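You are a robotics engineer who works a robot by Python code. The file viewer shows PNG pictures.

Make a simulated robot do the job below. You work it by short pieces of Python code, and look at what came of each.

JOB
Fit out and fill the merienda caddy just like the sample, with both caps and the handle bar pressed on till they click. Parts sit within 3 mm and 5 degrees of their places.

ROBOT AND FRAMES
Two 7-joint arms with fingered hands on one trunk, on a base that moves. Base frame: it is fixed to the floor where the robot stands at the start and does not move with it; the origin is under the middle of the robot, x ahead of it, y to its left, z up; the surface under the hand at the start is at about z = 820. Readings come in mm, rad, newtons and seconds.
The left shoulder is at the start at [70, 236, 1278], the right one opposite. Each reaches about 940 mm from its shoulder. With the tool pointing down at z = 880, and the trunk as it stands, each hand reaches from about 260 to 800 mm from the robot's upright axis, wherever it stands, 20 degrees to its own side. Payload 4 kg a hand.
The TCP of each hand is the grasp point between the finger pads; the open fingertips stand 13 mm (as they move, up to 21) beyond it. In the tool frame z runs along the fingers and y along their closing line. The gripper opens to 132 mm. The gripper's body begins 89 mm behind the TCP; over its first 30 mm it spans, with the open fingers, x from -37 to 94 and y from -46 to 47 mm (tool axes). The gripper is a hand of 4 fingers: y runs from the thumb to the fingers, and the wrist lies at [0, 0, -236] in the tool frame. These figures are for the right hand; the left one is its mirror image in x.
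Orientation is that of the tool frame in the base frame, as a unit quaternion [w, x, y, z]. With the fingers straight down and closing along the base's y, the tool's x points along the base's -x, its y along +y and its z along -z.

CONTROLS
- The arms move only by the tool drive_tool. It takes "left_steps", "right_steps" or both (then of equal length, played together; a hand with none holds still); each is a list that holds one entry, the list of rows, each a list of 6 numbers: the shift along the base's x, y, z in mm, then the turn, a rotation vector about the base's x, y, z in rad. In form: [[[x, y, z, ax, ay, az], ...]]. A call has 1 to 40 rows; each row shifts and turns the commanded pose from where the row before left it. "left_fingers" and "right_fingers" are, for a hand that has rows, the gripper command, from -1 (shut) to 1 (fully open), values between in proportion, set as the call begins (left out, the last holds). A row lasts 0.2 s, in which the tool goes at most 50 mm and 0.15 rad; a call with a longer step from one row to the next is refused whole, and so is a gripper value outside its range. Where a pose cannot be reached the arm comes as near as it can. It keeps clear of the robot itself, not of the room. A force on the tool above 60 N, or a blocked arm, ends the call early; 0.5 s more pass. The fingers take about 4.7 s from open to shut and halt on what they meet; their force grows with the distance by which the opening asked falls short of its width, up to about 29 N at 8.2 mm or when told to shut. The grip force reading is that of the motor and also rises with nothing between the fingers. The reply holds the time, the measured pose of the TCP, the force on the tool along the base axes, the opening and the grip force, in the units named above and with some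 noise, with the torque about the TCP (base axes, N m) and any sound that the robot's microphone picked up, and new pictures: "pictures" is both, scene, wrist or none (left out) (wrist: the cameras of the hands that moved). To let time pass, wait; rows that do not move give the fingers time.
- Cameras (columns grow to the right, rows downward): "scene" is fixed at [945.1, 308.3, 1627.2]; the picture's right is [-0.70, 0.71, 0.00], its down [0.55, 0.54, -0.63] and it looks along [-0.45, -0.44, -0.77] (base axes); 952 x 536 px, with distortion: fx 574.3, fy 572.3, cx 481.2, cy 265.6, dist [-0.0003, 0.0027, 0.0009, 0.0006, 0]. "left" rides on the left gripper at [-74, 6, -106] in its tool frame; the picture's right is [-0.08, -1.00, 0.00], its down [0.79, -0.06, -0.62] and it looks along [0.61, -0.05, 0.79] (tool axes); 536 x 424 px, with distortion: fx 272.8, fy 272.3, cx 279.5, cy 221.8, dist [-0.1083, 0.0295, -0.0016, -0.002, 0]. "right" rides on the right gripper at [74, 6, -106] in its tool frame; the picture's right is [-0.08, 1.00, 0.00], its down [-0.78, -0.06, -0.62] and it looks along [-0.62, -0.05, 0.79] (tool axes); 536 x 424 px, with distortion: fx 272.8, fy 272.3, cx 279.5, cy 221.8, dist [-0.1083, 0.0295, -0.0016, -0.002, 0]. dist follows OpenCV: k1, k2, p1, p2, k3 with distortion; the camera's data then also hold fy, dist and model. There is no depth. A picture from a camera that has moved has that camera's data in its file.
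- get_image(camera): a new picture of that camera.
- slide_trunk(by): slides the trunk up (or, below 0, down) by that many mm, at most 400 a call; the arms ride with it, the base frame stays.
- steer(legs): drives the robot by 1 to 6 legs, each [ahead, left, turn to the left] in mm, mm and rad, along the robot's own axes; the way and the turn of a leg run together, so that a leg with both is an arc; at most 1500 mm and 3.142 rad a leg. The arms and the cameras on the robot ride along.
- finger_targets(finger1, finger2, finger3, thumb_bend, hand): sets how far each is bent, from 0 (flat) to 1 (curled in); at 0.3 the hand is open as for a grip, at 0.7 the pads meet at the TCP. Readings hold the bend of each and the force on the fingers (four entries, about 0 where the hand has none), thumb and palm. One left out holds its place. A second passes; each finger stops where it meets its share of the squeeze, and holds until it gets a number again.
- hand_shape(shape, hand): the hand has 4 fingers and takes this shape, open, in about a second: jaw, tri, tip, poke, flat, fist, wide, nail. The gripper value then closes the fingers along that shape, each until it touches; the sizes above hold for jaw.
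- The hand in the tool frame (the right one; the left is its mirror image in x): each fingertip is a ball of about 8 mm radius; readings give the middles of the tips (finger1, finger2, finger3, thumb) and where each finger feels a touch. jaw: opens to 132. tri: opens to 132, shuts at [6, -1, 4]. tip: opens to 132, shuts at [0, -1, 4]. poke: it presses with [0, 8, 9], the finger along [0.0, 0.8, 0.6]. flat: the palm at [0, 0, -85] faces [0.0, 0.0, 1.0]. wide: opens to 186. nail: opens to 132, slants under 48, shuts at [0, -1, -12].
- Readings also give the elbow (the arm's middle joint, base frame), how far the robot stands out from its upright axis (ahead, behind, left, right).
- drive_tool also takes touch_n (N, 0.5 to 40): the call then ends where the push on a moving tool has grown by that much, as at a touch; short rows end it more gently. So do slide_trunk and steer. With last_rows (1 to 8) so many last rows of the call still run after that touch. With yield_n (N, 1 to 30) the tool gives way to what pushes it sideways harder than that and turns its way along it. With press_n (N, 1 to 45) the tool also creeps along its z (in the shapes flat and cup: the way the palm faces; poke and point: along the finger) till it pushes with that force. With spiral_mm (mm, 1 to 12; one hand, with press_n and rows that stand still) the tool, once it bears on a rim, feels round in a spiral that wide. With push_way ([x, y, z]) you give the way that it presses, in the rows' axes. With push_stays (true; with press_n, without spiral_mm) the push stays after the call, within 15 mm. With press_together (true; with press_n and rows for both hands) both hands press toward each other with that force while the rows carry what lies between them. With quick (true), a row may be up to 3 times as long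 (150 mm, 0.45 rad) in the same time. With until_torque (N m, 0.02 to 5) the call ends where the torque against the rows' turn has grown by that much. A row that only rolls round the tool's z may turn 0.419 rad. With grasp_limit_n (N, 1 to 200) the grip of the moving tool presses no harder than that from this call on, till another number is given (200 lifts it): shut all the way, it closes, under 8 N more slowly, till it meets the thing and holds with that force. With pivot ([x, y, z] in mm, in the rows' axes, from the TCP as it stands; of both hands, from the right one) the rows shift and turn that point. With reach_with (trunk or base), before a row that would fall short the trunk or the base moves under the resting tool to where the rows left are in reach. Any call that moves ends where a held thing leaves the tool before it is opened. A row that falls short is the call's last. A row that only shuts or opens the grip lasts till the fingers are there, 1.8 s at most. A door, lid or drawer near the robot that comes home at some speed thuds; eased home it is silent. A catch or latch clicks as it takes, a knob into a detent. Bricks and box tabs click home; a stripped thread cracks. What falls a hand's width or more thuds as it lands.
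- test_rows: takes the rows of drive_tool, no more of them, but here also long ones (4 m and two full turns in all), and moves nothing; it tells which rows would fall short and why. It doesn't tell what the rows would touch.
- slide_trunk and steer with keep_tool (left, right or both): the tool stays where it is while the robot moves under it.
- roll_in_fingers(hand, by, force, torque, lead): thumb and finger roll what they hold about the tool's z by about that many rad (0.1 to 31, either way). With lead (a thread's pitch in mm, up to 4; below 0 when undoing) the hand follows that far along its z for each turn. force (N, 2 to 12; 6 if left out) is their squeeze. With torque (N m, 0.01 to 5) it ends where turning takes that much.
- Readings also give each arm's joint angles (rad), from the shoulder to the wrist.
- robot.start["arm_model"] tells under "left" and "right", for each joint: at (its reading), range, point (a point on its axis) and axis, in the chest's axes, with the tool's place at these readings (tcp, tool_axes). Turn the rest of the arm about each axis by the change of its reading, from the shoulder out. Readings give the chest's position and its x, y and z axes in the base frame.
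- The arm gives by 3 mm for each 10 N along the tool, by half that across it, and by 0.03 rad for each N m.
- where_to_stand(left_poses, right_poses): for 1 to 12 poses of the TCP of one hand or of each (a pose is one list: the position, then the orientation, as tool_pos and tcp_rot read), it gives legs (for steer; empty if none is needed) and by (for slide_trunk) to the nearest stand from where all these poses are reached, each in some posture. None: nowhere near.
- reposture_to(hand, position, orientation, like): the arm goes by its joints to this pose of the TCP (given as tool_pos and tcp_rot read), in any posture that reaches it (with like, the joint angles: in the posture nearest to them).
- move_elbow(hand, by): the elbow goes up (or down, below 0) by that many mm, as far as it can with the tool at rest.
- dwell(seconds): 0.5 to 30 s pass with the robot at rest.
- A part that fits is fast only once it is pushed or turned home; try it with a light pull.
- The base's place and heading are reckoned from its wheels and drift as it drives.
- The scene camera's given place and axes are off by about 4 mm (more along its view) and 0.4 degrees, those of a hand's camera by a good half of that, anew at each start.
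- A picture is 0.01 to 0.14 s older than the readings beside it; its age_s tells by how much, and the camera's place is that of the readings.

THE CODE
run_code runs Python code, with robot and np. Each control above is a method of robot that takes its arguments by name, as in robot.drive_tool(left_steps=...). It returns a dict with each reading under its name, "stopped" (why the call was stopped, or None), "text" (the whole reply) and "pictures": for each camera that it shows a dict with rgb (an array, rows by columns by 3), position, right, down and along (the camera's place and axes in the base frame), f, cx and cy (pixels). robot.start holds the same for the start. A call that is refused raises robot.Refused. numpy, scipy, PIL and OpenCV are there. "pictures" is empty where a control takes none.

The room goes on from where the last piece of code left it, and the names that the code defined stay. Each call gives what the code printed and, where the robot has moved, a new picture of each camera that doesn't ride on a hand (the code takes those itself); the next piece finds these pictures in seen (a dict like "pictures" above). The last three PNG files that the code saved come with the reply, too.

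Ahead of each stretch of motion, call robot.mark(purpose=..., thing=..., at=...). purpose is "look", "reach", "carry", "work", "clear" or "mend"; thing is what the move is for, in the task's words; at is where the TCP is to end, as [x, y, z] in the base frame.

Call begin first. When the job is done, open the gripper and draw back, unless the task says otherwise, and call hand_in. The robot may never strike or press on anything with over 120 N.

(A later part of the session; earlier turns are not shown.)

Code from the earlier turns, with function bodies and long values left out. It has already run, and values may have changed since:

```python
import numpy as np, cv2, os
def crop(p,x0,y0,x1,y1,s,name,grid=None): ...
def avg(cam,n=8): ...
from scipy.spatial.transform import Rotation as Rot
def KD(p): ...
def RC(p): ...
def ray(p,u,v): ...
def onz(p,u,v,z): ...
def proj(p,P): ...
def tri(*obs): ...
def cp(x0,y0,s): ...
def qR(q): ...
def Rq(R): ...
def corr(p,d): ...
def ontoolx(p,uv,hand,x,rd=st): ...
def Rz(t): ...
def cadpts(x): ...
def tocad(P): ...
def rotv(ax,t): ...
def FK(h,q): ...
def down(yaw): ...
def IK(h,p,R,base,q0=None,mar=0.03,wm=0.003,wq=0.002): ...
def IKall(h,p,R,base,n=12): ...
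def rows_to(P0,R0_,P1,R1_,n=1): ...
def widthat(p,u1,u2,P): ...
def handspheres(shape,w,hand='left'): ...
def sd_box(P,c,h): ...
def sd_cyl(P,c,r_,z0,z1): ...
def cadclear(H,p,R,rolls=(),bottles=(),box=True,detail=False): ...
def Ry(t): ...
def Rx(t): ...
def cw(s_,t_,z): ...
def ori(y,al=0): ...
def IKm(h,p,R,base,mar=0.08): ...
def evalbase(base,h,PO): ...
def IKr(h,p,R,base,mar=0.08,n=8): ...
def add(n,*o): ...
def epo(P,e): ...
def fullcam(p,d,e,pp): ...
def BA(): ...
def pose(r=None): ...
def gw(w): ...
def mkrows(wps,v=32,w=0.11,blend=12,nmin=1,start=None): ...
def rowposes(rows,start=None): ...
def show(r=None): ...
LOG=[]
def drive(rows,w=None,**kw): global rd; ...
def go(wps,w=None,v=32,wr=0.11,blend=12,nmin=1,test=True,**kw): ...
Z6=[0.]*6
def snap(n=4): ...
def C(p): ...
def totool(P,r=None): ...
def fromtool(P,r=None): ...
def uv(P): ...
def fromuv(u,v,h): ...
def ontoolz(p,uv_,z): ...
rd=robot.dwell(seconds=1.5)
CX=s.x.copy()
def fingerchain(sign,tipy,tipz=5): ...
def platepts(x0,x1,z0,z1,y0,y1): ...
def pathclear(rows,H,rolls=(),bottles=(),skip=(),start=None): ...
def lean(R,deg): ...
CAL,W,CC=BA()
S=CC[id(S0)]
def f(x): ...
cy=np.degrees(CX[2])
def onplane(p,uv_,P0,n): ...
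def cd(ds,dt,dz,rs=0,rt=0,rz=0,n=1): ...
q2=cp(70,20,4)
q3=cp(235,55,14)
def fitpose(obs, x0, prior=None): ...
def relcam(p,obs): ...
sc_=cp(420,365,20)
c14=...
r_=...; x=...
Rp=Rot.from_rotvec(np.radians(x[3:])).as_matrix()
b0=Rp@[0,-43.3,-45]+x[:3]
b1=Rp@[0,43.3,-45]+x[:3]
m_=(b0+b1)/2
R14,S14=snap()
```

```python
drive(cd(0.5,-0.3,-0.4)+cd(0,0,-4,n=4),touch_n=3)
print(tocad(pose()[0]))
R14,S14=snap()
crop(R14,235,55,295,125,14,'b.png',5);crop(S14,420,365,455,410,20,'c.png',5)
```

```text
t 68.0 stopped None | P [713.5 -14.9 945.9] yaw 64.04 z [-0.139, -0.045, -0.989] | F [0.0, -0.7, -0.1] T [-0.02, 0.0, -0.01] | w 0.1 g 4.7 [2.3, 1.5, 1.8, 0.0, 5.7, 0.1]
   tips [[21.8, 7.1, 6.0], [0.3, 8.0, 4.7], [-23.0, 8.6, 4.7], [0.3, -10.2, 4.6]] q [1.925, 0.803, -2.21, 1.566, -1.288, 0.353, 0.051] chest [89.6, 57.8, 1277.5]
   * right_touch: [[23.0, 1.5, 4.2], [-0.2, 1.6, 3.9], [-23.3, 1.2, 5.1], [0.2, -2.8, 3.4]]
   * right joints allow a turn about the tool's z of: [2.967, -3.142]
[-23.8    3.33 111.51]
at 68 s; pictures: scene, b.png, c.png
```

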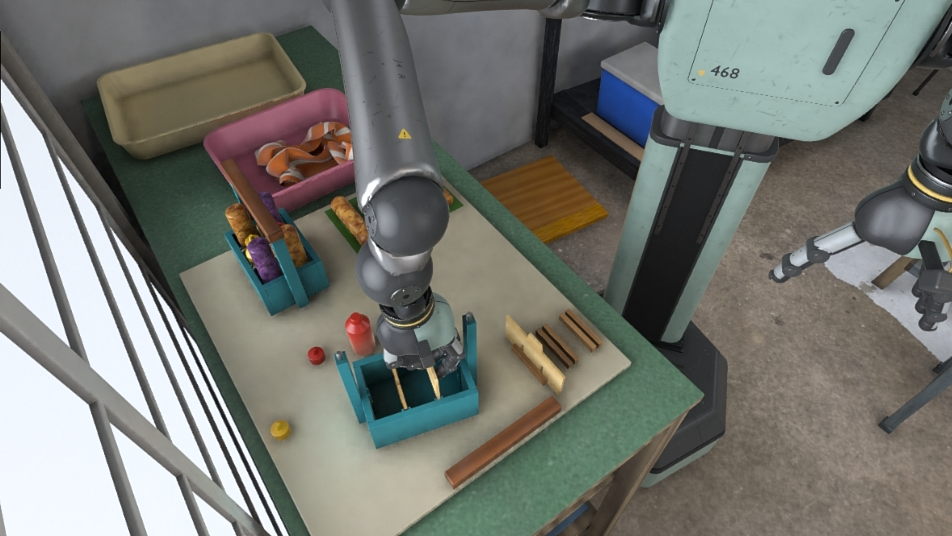

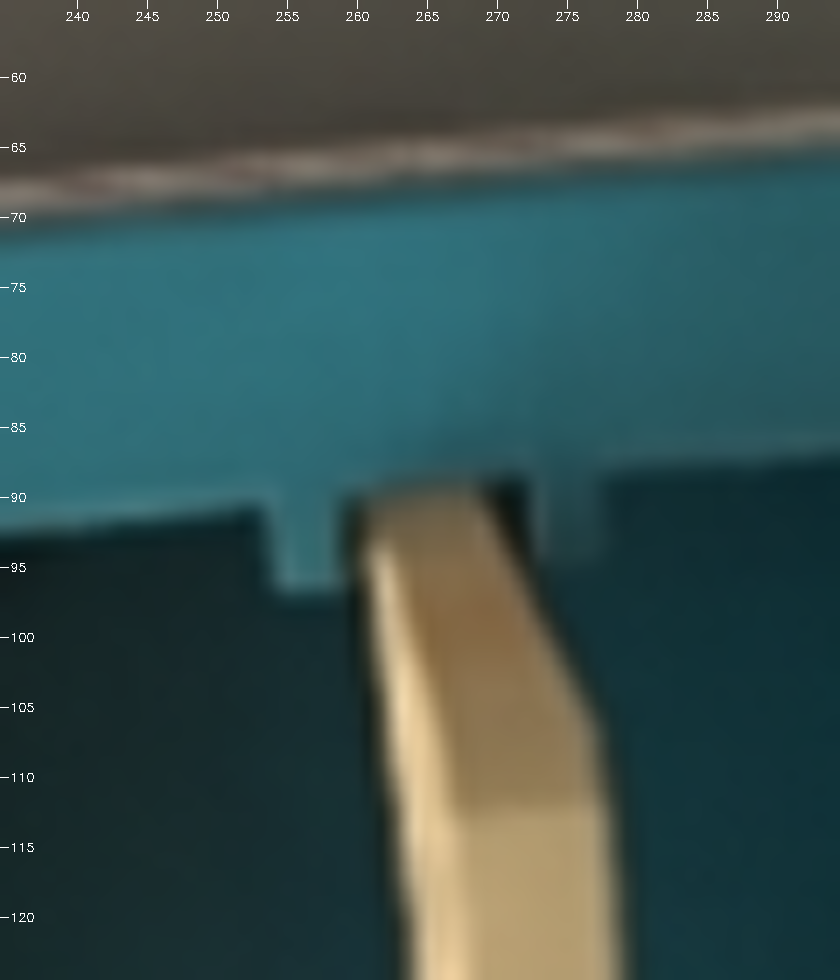

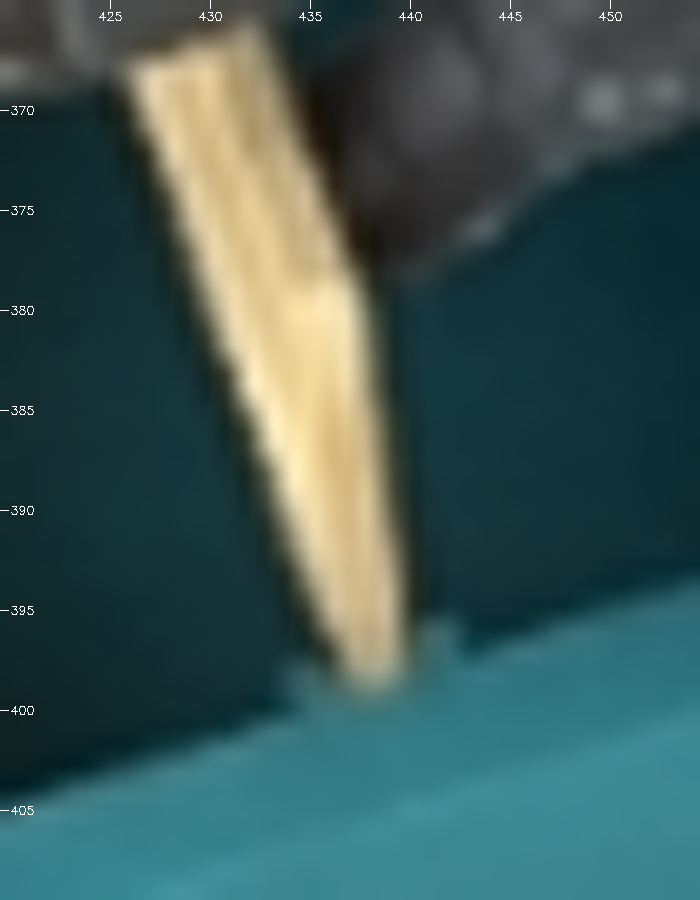

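```python
drive(cd(-0.4,0,-12,n=4)+cd(0,0,-39,n=12)+cd(0,0,-8,n=6),touch_n=6)
print(tocad(pose()[0]))
R15,S15=snap()
crop(R15,0,20,450,340,3,'a.png',20)
```

```text
t 72.6 stopped None | P [714.5 -16.  890.8] yaw 64.04 z [-0.139, -0.045, -0.989] | F [-0.7, -1.3, 5.2] T [0.02, -0.01, 0.01] | w 0.0 g 5.0 [2.8, 1.7, 2.0, 0.1, 6.3, 0.0]
   tips [[21.8, 7.1, 6.0], [0.3, 8.0, 4.7], [-23.0, 8.6, 4.7], [0.3, -10.2, 4.6]] q [1.803, 0.785, -2.213, 1.517, -1.197, 0.297, 0.049] chest [88.4, 58.1, 1279.0]
   * right_touch: [[23.6, 2.2, 5.0], [-0.7, 1.2, 3.8], [-23.3, 1.3, 5.4], [-0.3, -3.4, 4.1]]
   * right joints allow a turn about the tool's z of: [2.967, -3.142]
[-22.42   2.78  56.41]
at 73 s; pictures: scene, a.png
```

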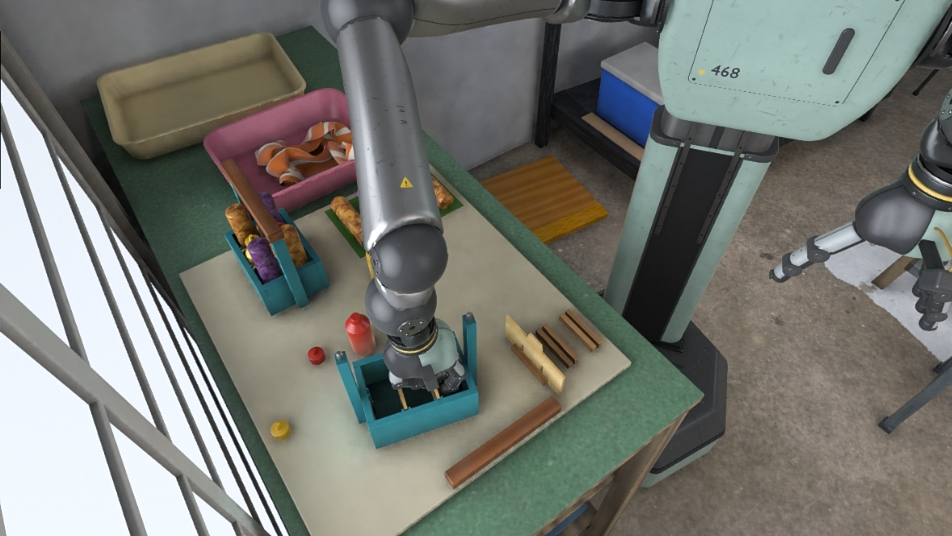

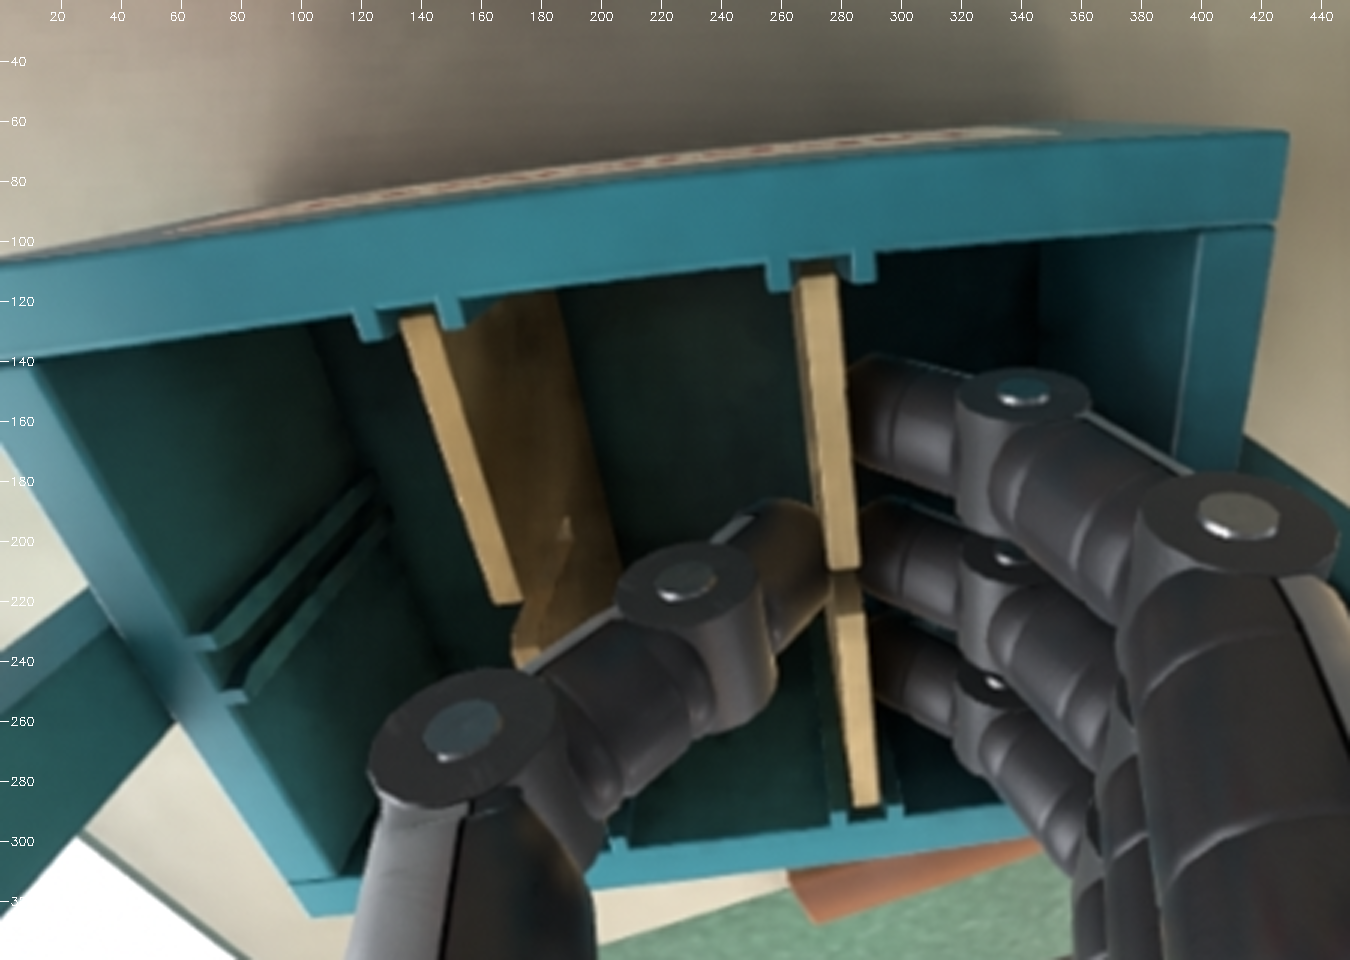

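```python
EST=[pose()[0].copy(),pose()[1].copy()]
def drive(rows,w=None,**kw):
    global rd
    if w is not None: kw['right_fingers']=gw(w)
    rd=robot.drive_tool(right_steps=[[[float(x) for x in r_] for r_ in rows]],**kw);LOG.append(rd);show()
    Pm,Rm=pose()
    if rd['stopped'] or 'press_n' in kw or 'yield_n' in kw or 'pivot' in kw: EST[:]=[Pm,Rm]
    else:
        Pp,Rp=rowposes(rows,tuple(EST))[-1];k=0.3 if np.linalg.norm(Pp-Pm)<3.5 else 1
        EST[:]=[Pp+k*(Pm-Pp),Rot.from_rotvec(k*Rot.from_matrix(Rm@Rp.T).as_rotvec()).as_matrix()@Rp]
    return rd
def go(wps,w=None,v=32,wr=0.11,blend=12,nmin=1,test=True,**kw):
    rows=mkrows(wps,v,wr,blend,nmin,start=tuple(EST))
    if test:
        t=robot.test_rows(right_steps=[rows])['text']
        if 'every row is in reach' not in t: print(t);raise Exception('short')
    return drive(rows,w,**kw)
robot.mark(purpose='clear',thing='second short divider',at=[float(x) for x in cw(-20,0,100)])
drive(cd(0,0,1.5,n=2),w=9)
P,R=pose();EST[:]=[P,R]
wps=[(P+[0,0,30],R),(cw(-12,-25,116),ori(cy+90,5)),(cw(-30,-80,126),ori(66,5)),(cw(-130,-80,130),ori(72,8)),(fromuv(545,70,135),ori(78,11))]
rows=mkrows(wps,v=26,blend=8);print(len(rows),pathclear(rows,handspheres('jaw',9),skip=['d2']))
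print('open at end',pathclear([Z6],handspheres('tip',132),start=(wps[-1][0],wps[-1][1])))
```

```text
t 74.9 stopped None | P [714.7 -15.6 889.7] yaw 64.14 z [-0.139, -0.045, -0.989] | F [-0.3, 0.0, 0.2] T [-0.02, 0.01, -0.01] | w 6.7 g 0.1 [0.0, 0.0, 0.1, 0.0, 0.0, 0.0]
   tips [[22.7, 12.2, 5.5], [0.6, 12.0, 4.9], [-23.2, 13.5, 6.0], [0.3, -14.3, 4.5]] q [1.801, 0.785, -2.211, 1.517, -1.197, 0.295, 0.047] chest [88.3, 56.9, 1278.0]
   * right joints allow a turn about the tool's z of: [2.967, -3.142]
13 {'box': -24.0, 'post-1': 6.4, 'post1': 35.8}
open at end {'post-1': 34.4}
at 75 s; pictures: scene
```

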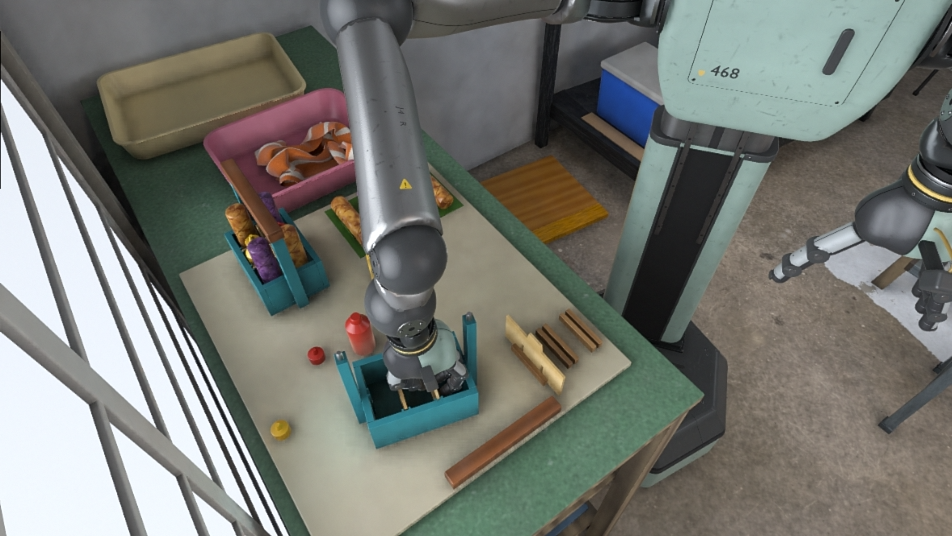

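```python
OL=lean(ori(80.1,13),-5)
w2=[(fromuv(551,140,122),OL),(fromuv(552.5,146,96),OL)]
print(robot.test_rows(right_steps=[mkrows(wps+w2+[(fromuv(552.5,146,69),OL)],v=26)])['text'])
robot.mark(purpose='reach',thing='long divider',at=[float(x) for x in fromuv(552.5,146,69)])
go(wps,v=26,blend=8)
rd=robot.hand_shape(shape='tip',hand='right');show()
go(w2,w=14,nmin=19)
print(uv(pose()[0]),uv(EST[0]))
R16,S16=snap()
crop(R16,0,0,536,424,2,'a.png',50);crop(R16,180,0,380,300,4,'b.png',20)
```

```text
every row is in reach
right fingertips at the last pose, as now bent (base frame): [[552.0, 34.0, 904.0], [556.0, 56.0, 899.0], [559.0, 78.0, 893.0], [582.0, 52.0, 898.0]]
t 77.9 stopped None | P [549.7 -18.5 968.9] yaw 77.93 z [-0.04, -0.188, -0.981] | F [0.8, 0.7, -0.5] T [0.0, 0.0, 0.01] | w 6.8 g 0.2 [0.0, 0.0, 0.0, 0.1, 0.0, 0.0]
   tips [[22.7, 12.2, 5.5], [0.6, 12.0, 4.9], [-23.2, 13.5, 6.0], [0.3, -14.3, 4.5]] q [2.066, 0.813, -2.197, 2.264, -1.342, 0.182, 0.45] chest [88.7, 57.9, 1279.1]
   * right joints allow a turn about the tool's z of: [2.443, -3.491]
t 78.8 stopped None | P [550.  -18.6 968.9] yaw 77.93 z [-0.041, -0.187, -0.982] | F [-0.3, 0.3, 0.5] T [-0.04, 0.02, 0.01] | w 132.1 g 0.1 [0.0, 0.0, 0.0, 0.1, 0.0, 0.0]
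   tips [[22.8, 99.9, -8.8], [-0.5, 72.8, 6.0], [-23.6, 99.2, -9.0], [0.8, -73.0, 5.0]] q [2.066, 0.815, -2.199, 2.262, -1.34, 0.183, 0.447] chest [88.9, 58.0, 1279.1]
t 83.1 stopped None | P [568.7  54.9 931.2] yaw 78.83 z [-0.124, -0.199, -0.972] | F [-0.4, 0.2, 1.0] T [-0.05, -0.04, -0.01] | w 13.4 g 0.1 [0.0, 0.0, 0.1, 0.0, 0.0, 0.0]
   tips [[23.9, 100.5, -10.2], [-0.1, 14.3, 5.6], [-23.3, 100.3, -10.1], [-0.1, -16.8, 3.9]] q [1.918, 0.583, -2.178, 1.963, -1.262, 0.276, 0.372] chest [89.3, 57.4, 1277.6]
   * right joints allow a turn about the tool's z of: [2.618, -3.491]
[552.41 146.32  96.81] [552.47 146.09  96.24]
at 83 s; pictures: scene, a.png, b.png
```

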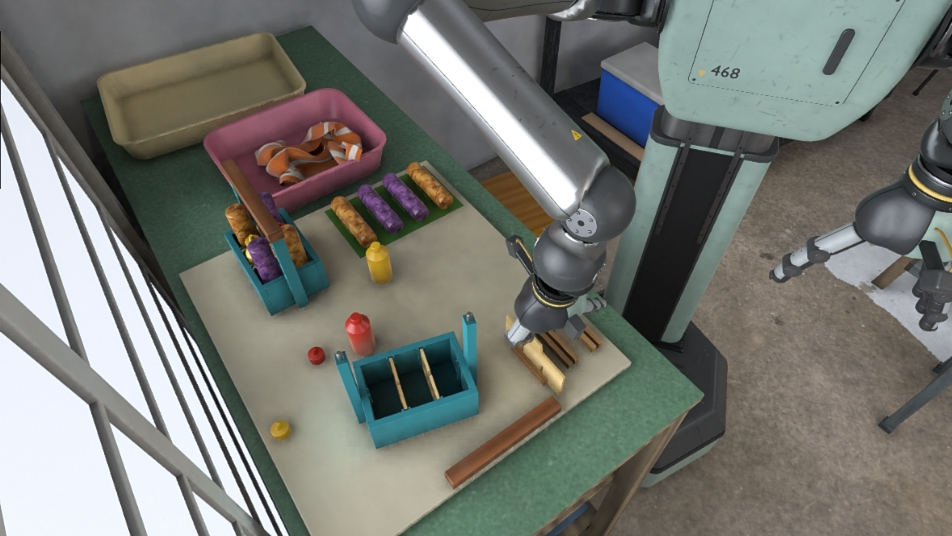

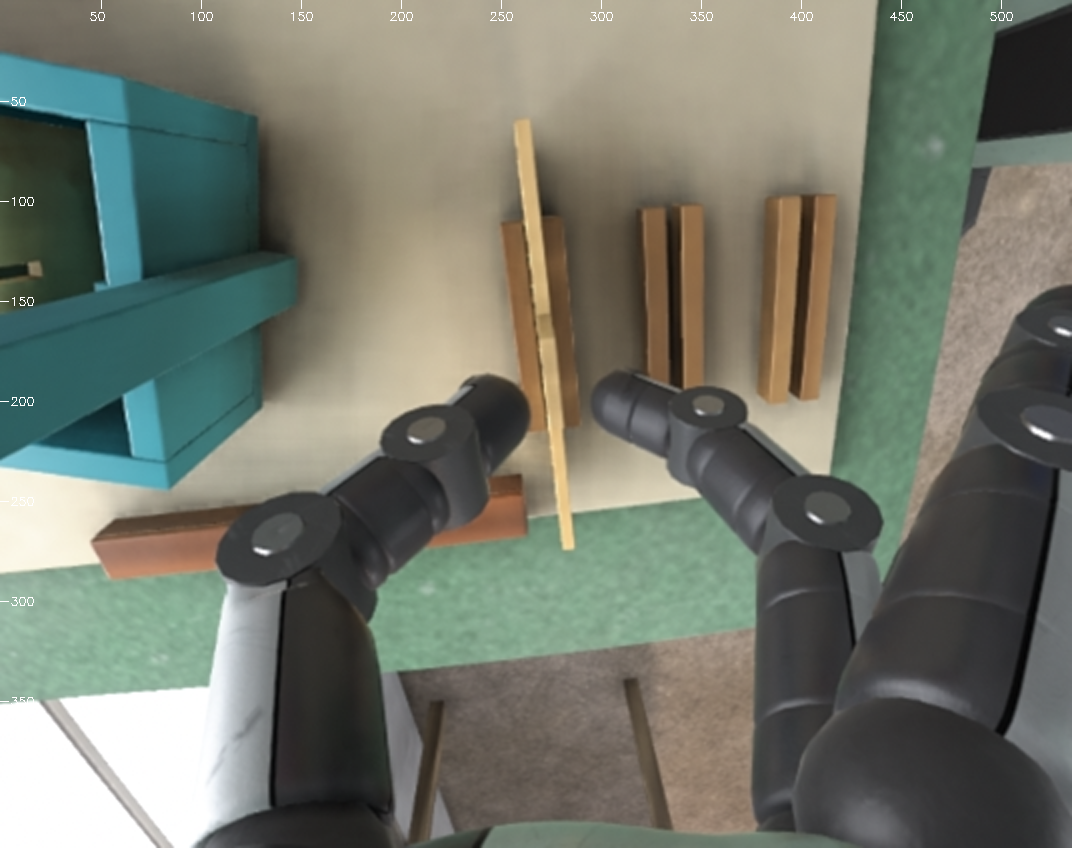

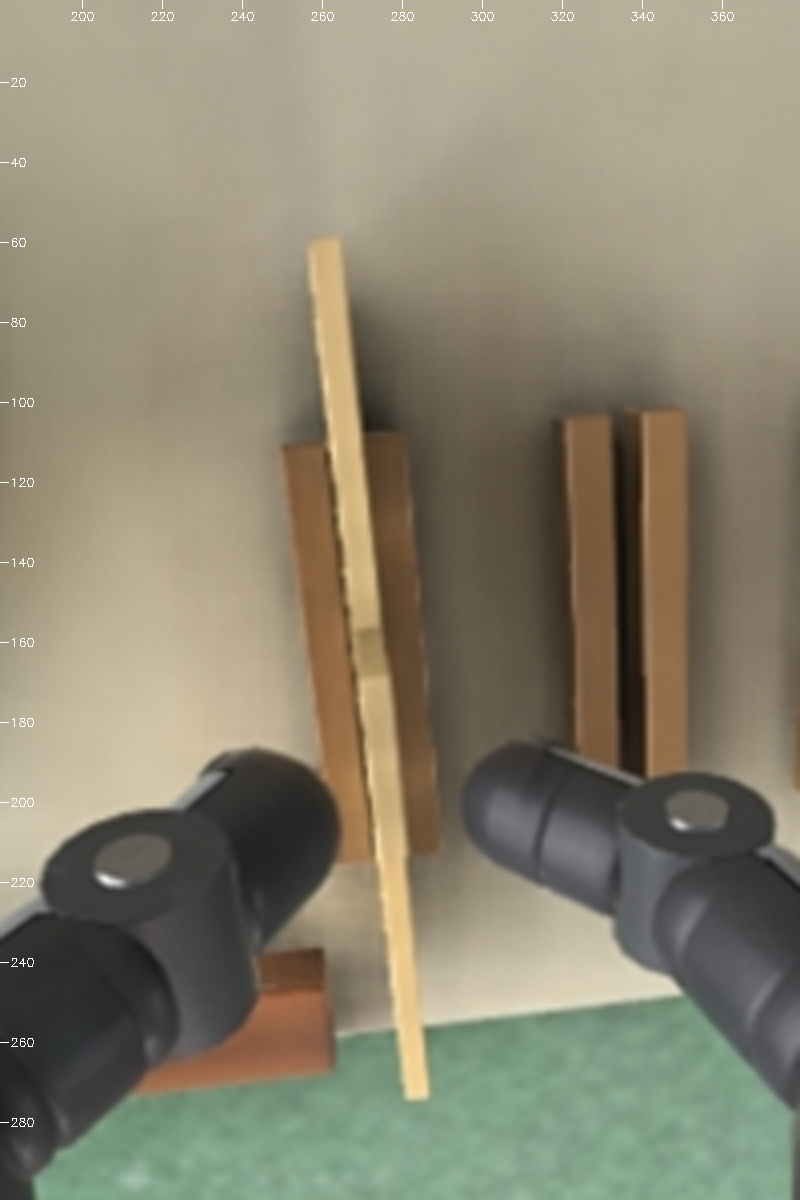

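```python
c16=C(R16);n3=cp(180,0,4)
E=np.array([uv(onz(c16,*n3(*q),z)) for q,z in [((323,239),891),((374,677),907),((393,856),907),((417,1099),891)]]);print(E)
off=uv(EST[0])-uv(pose()[0])
uc=E[1:3,0].mean()+off[0];vc=E[1:3,1].mean()+off[1]
go([(fromuv(uc-0.5,(vc+146.2)/2+1,68.5),OL)],v=10)
print(uv(pose()[0]))
drive([Z6]*3,w=2.5,grasp_limit_n=5)
R17,S17=snap()
robot.mark(purpose='carry',thing='long divider',at=[float(x) for x in cw(0,0,79)])
if rd['right_finger forces'][4]>2:
    drive([[0,0,3,0,0,0]]*2+[Z6]*2)
Ra,Sa=snap(2)
crop(np.concatenate([p['rgb'][40:330,210:340] for p in (R17,Ra)],1),0,0,260,290,4,'a.png')
```

```text
[[552.33  79.63  56.61]
 [552.81 133.08  72.61]
 [553.12 158.75  72.61]
 [553.7  212.46  56.61]]
t 84.3 stopped None | P [567.1  55.9 902.6] yaw 78.83 z [-0.124, -0.199, -0.972] | F [-0.9, 1.1, -0.1] T [-0.02, 0.03, -0.02] | w 13.4 g 0.0 [0.1, 0.1, 0.1, 0.0, 0.0, 0.0]
   tips [[23.9, 100.5, -10.2], [-0.1, 14.3, 5.6], [-23.3, 100.3, -10.1], [-0.1, -16.8, 3.9]] q [1.855, 0.567, -2.194, 1.934, -1.229, 0.225, 0.368] chest [89.4, 57.5, 1277.6]
   * right joints allow a turn about the tool's z of: [2.618, -3.491]
[550.67 147.04  68.21]
t 85.8 stopped None | P [567.1  56.  902.7] yaw 78.83 z [-0.124, -0.199, -0.972] | F [-0.5, 0.1, -0.6] T [0.01, -0.01, -0.01] | w 0.1 g 5.3 [0.0, 5.3, 0.0, 0.0, 5.4, 0.0]
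   tips [[22.7, 90.2, -2.8], [-0.6, 7.0, 5.3], [-23.2, 90.2, -3.0], [-0.4, -10.5, 2.9]] q [1.855, 0.567, -2.194, 1.934, -1.229, 0.225, 0.368] chest [89.3, 57.5, 1277.6]
   * right_mean force: [0.21, -0.02, 0.3]
   * right_touch: [-, [-0.2, 2.2, 5.2], -, [0.5, -2.0, 4.5]]
   * right joints allow a turn about the tool's z of: [2.618, -3.491]
t 86.8 stopped None | P [567.1  57.2 907.4] yaw 78.83 z [-0.124, -0.199, -0.972] | F [0.2, 0.1, -1.0] T [0.0, -0.01, 0.02] | w 0.1 g 5.0 [0.1, 5.3, 0.0, 0.1, 5.4, 0.0]
   tips [[23.0, 82.2, 2.3], [-0.6, 7.0, 5.3], [-22.1, 85.6, -0.4], [-0.4, -10.5, 2.9]] q [1.868, 0.569, -2.187, 1.939, -1.237, 0.236, 0.368] chest [89.4, 57.6, 1277.6]
   * right_mean force: [0.26, -0.27, 0.19]
   * right_touch: [-, [-0.9, 1.7, 5.8], -, [-0.5, -1.4, 4.3]]
   * right joints allow a turn about the tool's z of: [2.618, -3.491]
at 87 s; pictures: scene, a.png
```

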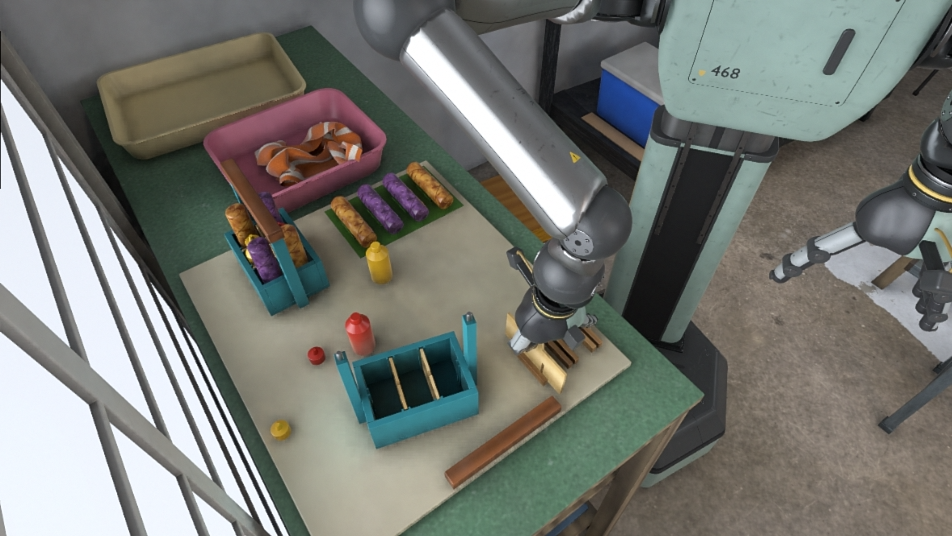

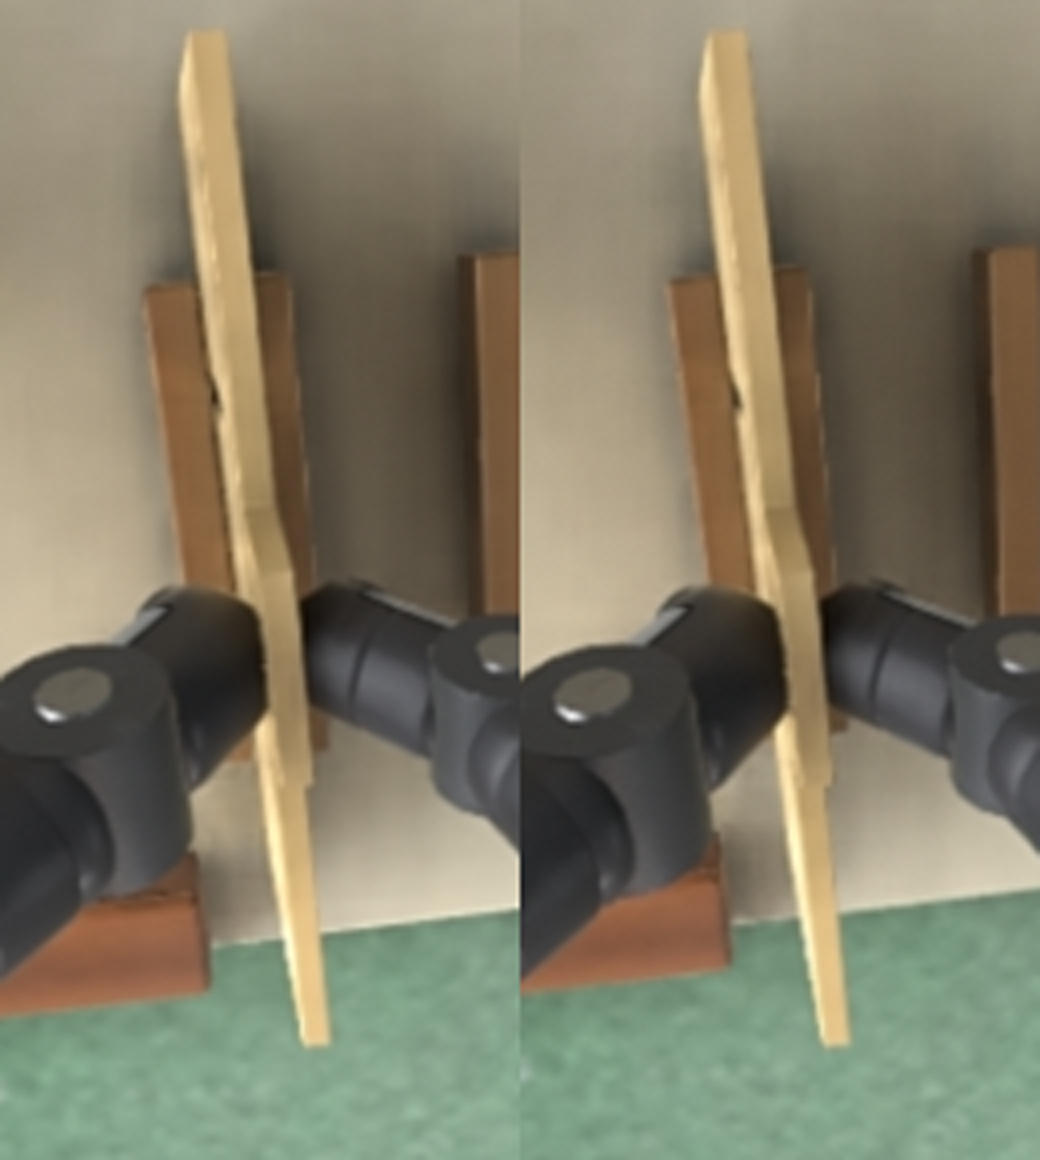

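```python
drive([[0,0,3,0,0,0]]*3+[Z6]*3)
print(rd['right_bend'])
Rb,Sb=snap(2)
crop(np.concatenate([p['rgb'][40:330,210:340] for p in (Ra,Rb)],1),0,0,260,290,4,'a.png')
```

```text
t 88.1 stopped None | P [568.6  55.9 918.7] yaw 78.83 z [-0.124, -0.199, -0.972] | F [-0.2, 0.5, 0.6] T [-0.01, -0.02, 0.02] | w 0.1 g 4.8 [0.0, 5.4, 0.1, 0.0, 5.4, 0.1]
   tips [[23.0, 82.2, 2.3], [-0.6, 7.0, 5.3], [-22.1, 85.6, -0.4], [-0.4, -10.5, 2.9]] q [1.885, 0.578, -2.178, 1.946, -1.253, 0.251, 0.367] chest [89.4, 57.5, 1277.6]
   * right_mean force: [-0.2, 0.04, -0.31]
   * right_touch: [-, [-0.3, 2.7, 5.4], -, [-0.2, -2.1, 4.3]]
   * right joints allow a turn about the tool's z of: [2.618, -3.491]
[0.22, 0.7, 0.16, 0.7]
at 88 s; pictures: scene, a.png
```

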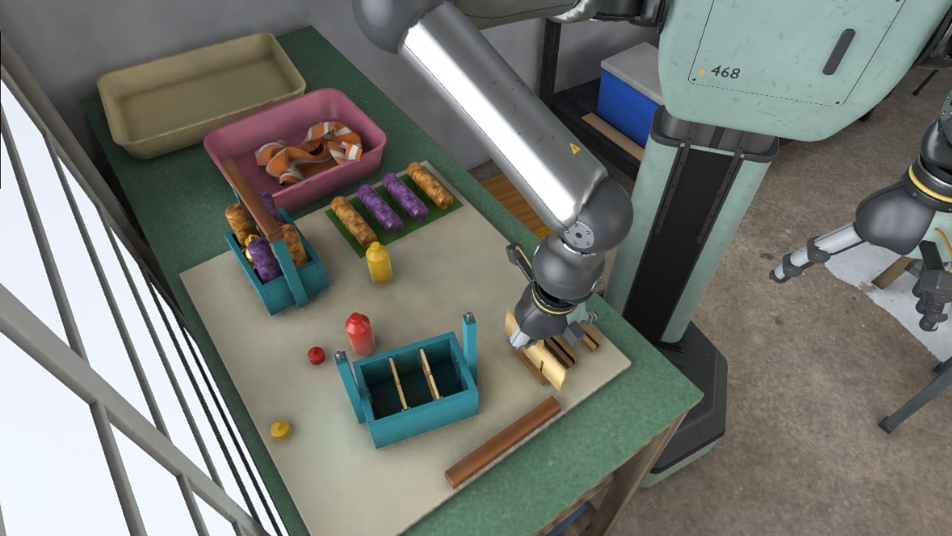

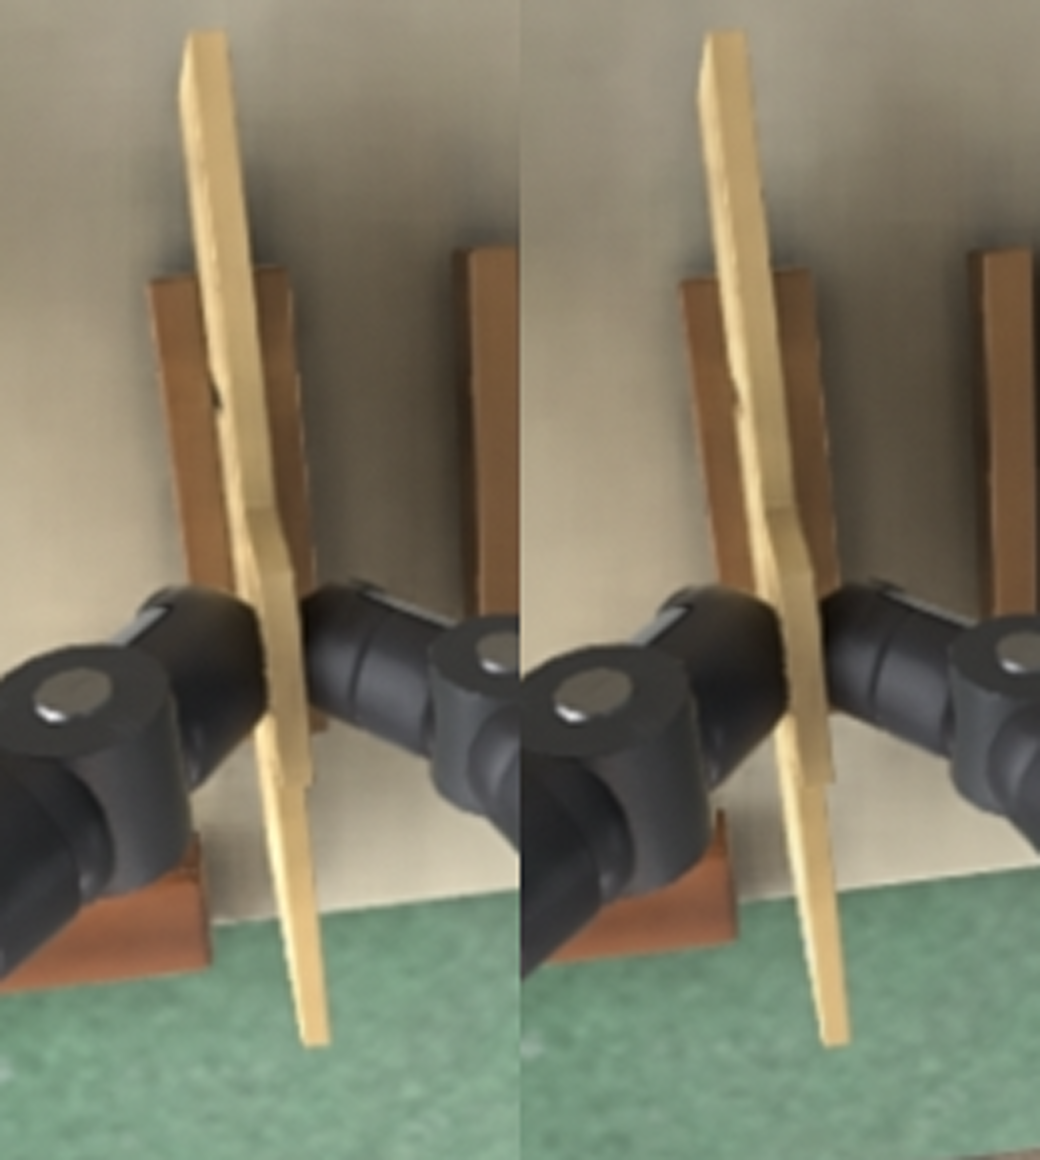

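```python
n4=cp(210-130,40,4)
cb=C(Rb)
# divider frame: x along it (camera side +), y across, z up, origin at the middle of its lower edge
LD=dict(nt=[66.3,0,56.5],tb=[12.9,0,56.5],tt=[12.9,0,72.6],tf=[-12.9,0,72.6],ft=[-66.3,0,56.5],nb=[66.3,2,3])
x,r_=fitpose([(cb,LD['nt'],n4(726,33),.4),(cb,LD['tb'],n4(781,508),.6),(cb,LD['tt'],n4(795,571),.6),(cb,LD['tf'],n4(816,783),.6),(cb,LD['ft'],n4(836,1045),.4),(cb,LD['nb'],n4(699,90),np.array([.4,3]))],[-183,4,15,0,0,-74])
Rp=Rz(CX[2])@Rot.from_rotvec(np.radians(x[3:])).as_matrix();print(x,r_,Rot.from_matrix(Rp).as_euler('ZYX',degrees=True))
P,R=pose();Rin=R.T@Rp;Pin=totool(cw(*x[:3]));print(Pin,Rin)
OP=Rz(CX[2])@Rin.T;PP=lambda h:cw(0,0,h)-OP@Pin
print(tocad(PP(10)),Rz(-CX[2])@OP)
Hh=np.r_[handspheres('tip',0),[[*(Rin@[a_,0,b_]+Pin),2.1] for a_ in np.linspace(-64,64,20) for b_ in (2,20,38,54)]]
wps=[(P+[0,0,55],R),(cw(-172,-50,165),Rz(np.radians(-55))@OP),(cw(-100,-80,165),Rz(np.radians(-20))@OP),(cw(-2,-58,160),OP),(PP(86),OP),(PP(78),OP)]
rows=mkrows(wps,v=22,w=0.09,blend=10);print(len(rows),pathclear(rows,Hh,skip=['d2','dl','tab']))
print(pathclear(cd(0,0,-68,n=10),Hh,start=(PP(78),OP)))
print(robot.test_rows(right_steps=[rows+cd(0,0,-68,n=2)])['text'])
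```

```text
[-182.12    1.88   15.21    2.31   -0.45  -74.03] [ 0.2  -1.38 -0.06  8.53 -0.54 -3.1   0.06 -1.94  0.15 -0.77  0.05  0.89] [-99.81   0.96   1.97]
[-12.25  -8.21  67.61] [[ 0.97  0.    0.23]
 [-0.03 -0.99  0.12]
 [ 0.23 -0.12 -0.96]]
[-4.06  0.13 79.08] [[ 0.97 -0.03  0.23]
 [ 0.   -0.99 -0.12]
 [ 0.23  0.12 -0.96]]
23 {'box': 8.9, 'post-1': 11.1, 'post1': 10.8, 'rb': 31.6, 'board': 17.6}
{'box': -35.5, 'post-1': -10.0, 'post1': 11.1, 'rb': 28.5, 'board': 9.9}
every row is in reach
right fingertips at the last pose, as now bent (base frame): [[714.0, -109.0, 926.0], [728.0, -34.0, 908.0], [671.0, -93.0, 917.0], [735.0, -19.0, 909.0]]
at 88 s; pictures: scene
```

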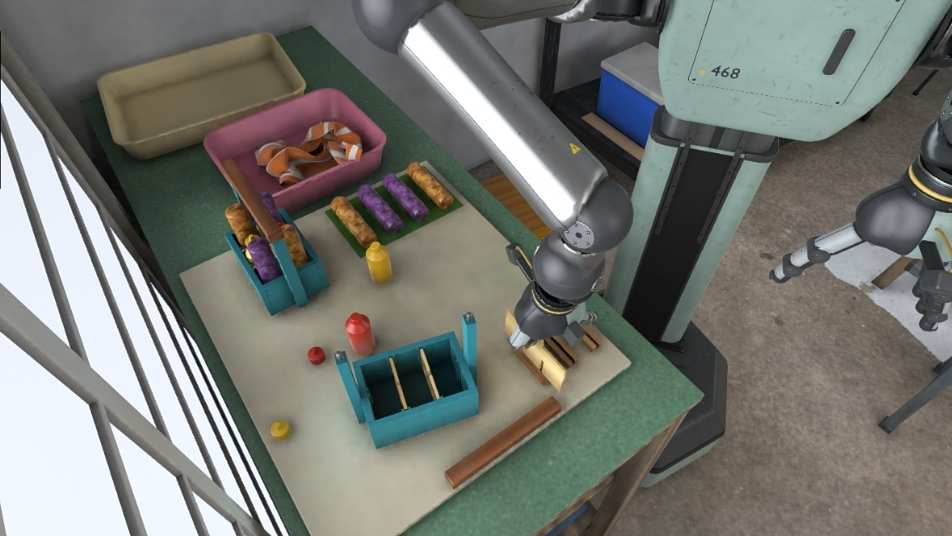

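```python
handspheres.__defaults__=('right',)
x,r_=fitpose([(cb,LD['nt'],n4(726,33),.4),(cb,LD['tt'],n4(795,571),.6),(cb,LD['tf'],n4(816,783),.6),(cb,LD['ft'],n4(836,1045),.4),(cb,LD['nb'],n4(699,90),np.array([.4,3]))],[-183,4,15,0,0,-74])
Rp=Rz(CX[2])@Rot.from_rotvec(np.radians(x[3:])).as_matrix();print(x,r_,Rot.from_matrix(Rp).as_euler('ZYX',degrees=True))
P,R=pose();Rin=R.T@Rp;Pin=totool(cw(*x[:3]));print(Pin,Rin)
OP=Rz(CX[2])@Rin.T
print(tocad(PP(10)),Rz(-CX[2])@OP)
Hh=np.r_[handspheres('tip',0),[[*(Rin@[a_,0,b_]+Pin),2.1] for a_ in np.linspace(-64,64,20) for b_ in (2,20,38,54)]]
wps=[(P+[0,0,55],R),(cw(-172,-50,165),Rz(np.radians(-55))@OP),(cw(-100,-80,165),Rz(np.radians(-20))@OP),(cw(0,-58,160),OP),(PP(88),OP),(PP(79),OP)]
rows=mkrows(wps,v=22,w=0.09,blend=10);pc=pathclear(rows,Hh,skip=['d2','dl','tab']);print(len(rows),pc)
print(pathclear(cd(0,0,-68,n=10),handspheres('tip',10),start=(PP(78),OP)))
if min(pc.values())>7:
    go(wps,v=22,wr=0.09,blend=10)
    print(tocad(pose()[0]))
    R18,S18=snap()
    crop(R18,130,20,400,320,4,'a.png',20);crop(S18,325,280,490,455,6,'b.png',10)
```

```text
[-182.09    1.65   15.69    1.84   -0.93  -74.01] [ 0.19 -0.06 -0.41 -0.25  0.14  0.45  0.08 -0.17 -0.08  0.69] [-99.79   0.34   1.89]
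[-11.93  -8.14  67.2 ] [[ 0.97  0.    0.22]
 [-0.02 -0.99  0.12]
 [ 0.22 -0.12 -0.97]]
[-3.53  0.06 78.64] [[ 0.97 -0.02  0.22]
 [ 0.   -0.99 -0.12]
 [ 0.22  0.12 -0.97]]
23 {'box': 9.9, 'post-1': 11.1, 'post1': 10.6, 'rb': 31.6, 'board': 18.8}
{'box': -4.5, 'post-1': 10.0, 'post1': 16.3, 'rb': 27.4}
t 93.0 stopped None | P [730.4 -25.6 981.1] yaw -207.16 z [0.155, -0.207, -0.966] | F [0.6, 0.4, 0.1] T [-0.03, -0.01, -0.04] | w 0.1 g 4.6 [0.0, 5.4, 0.1, 0.0, 5.4, 0.1]
   tips [[23.0, 82.2, 2.3], [-0.6, 7.0, 5.3], [-22.1, 85.6, -0.4], [-0.4, -10.5, 2.9]] q [2.138, 0.705, -2.405, 1.798, -1.239, 0.129, -1.257] chest [89.4, 58.1, 1277.4]
   * right_touch: [-, [-0.1, 1.7, 5.4], -, [0.0, -2.9, 4.2]]
   * right joints allow a turn about the tool's z of: [4.189, -1.745]
[ -3.93   1.05 146.71]
at 93 s; pictures: scene, a.png, b.png
```

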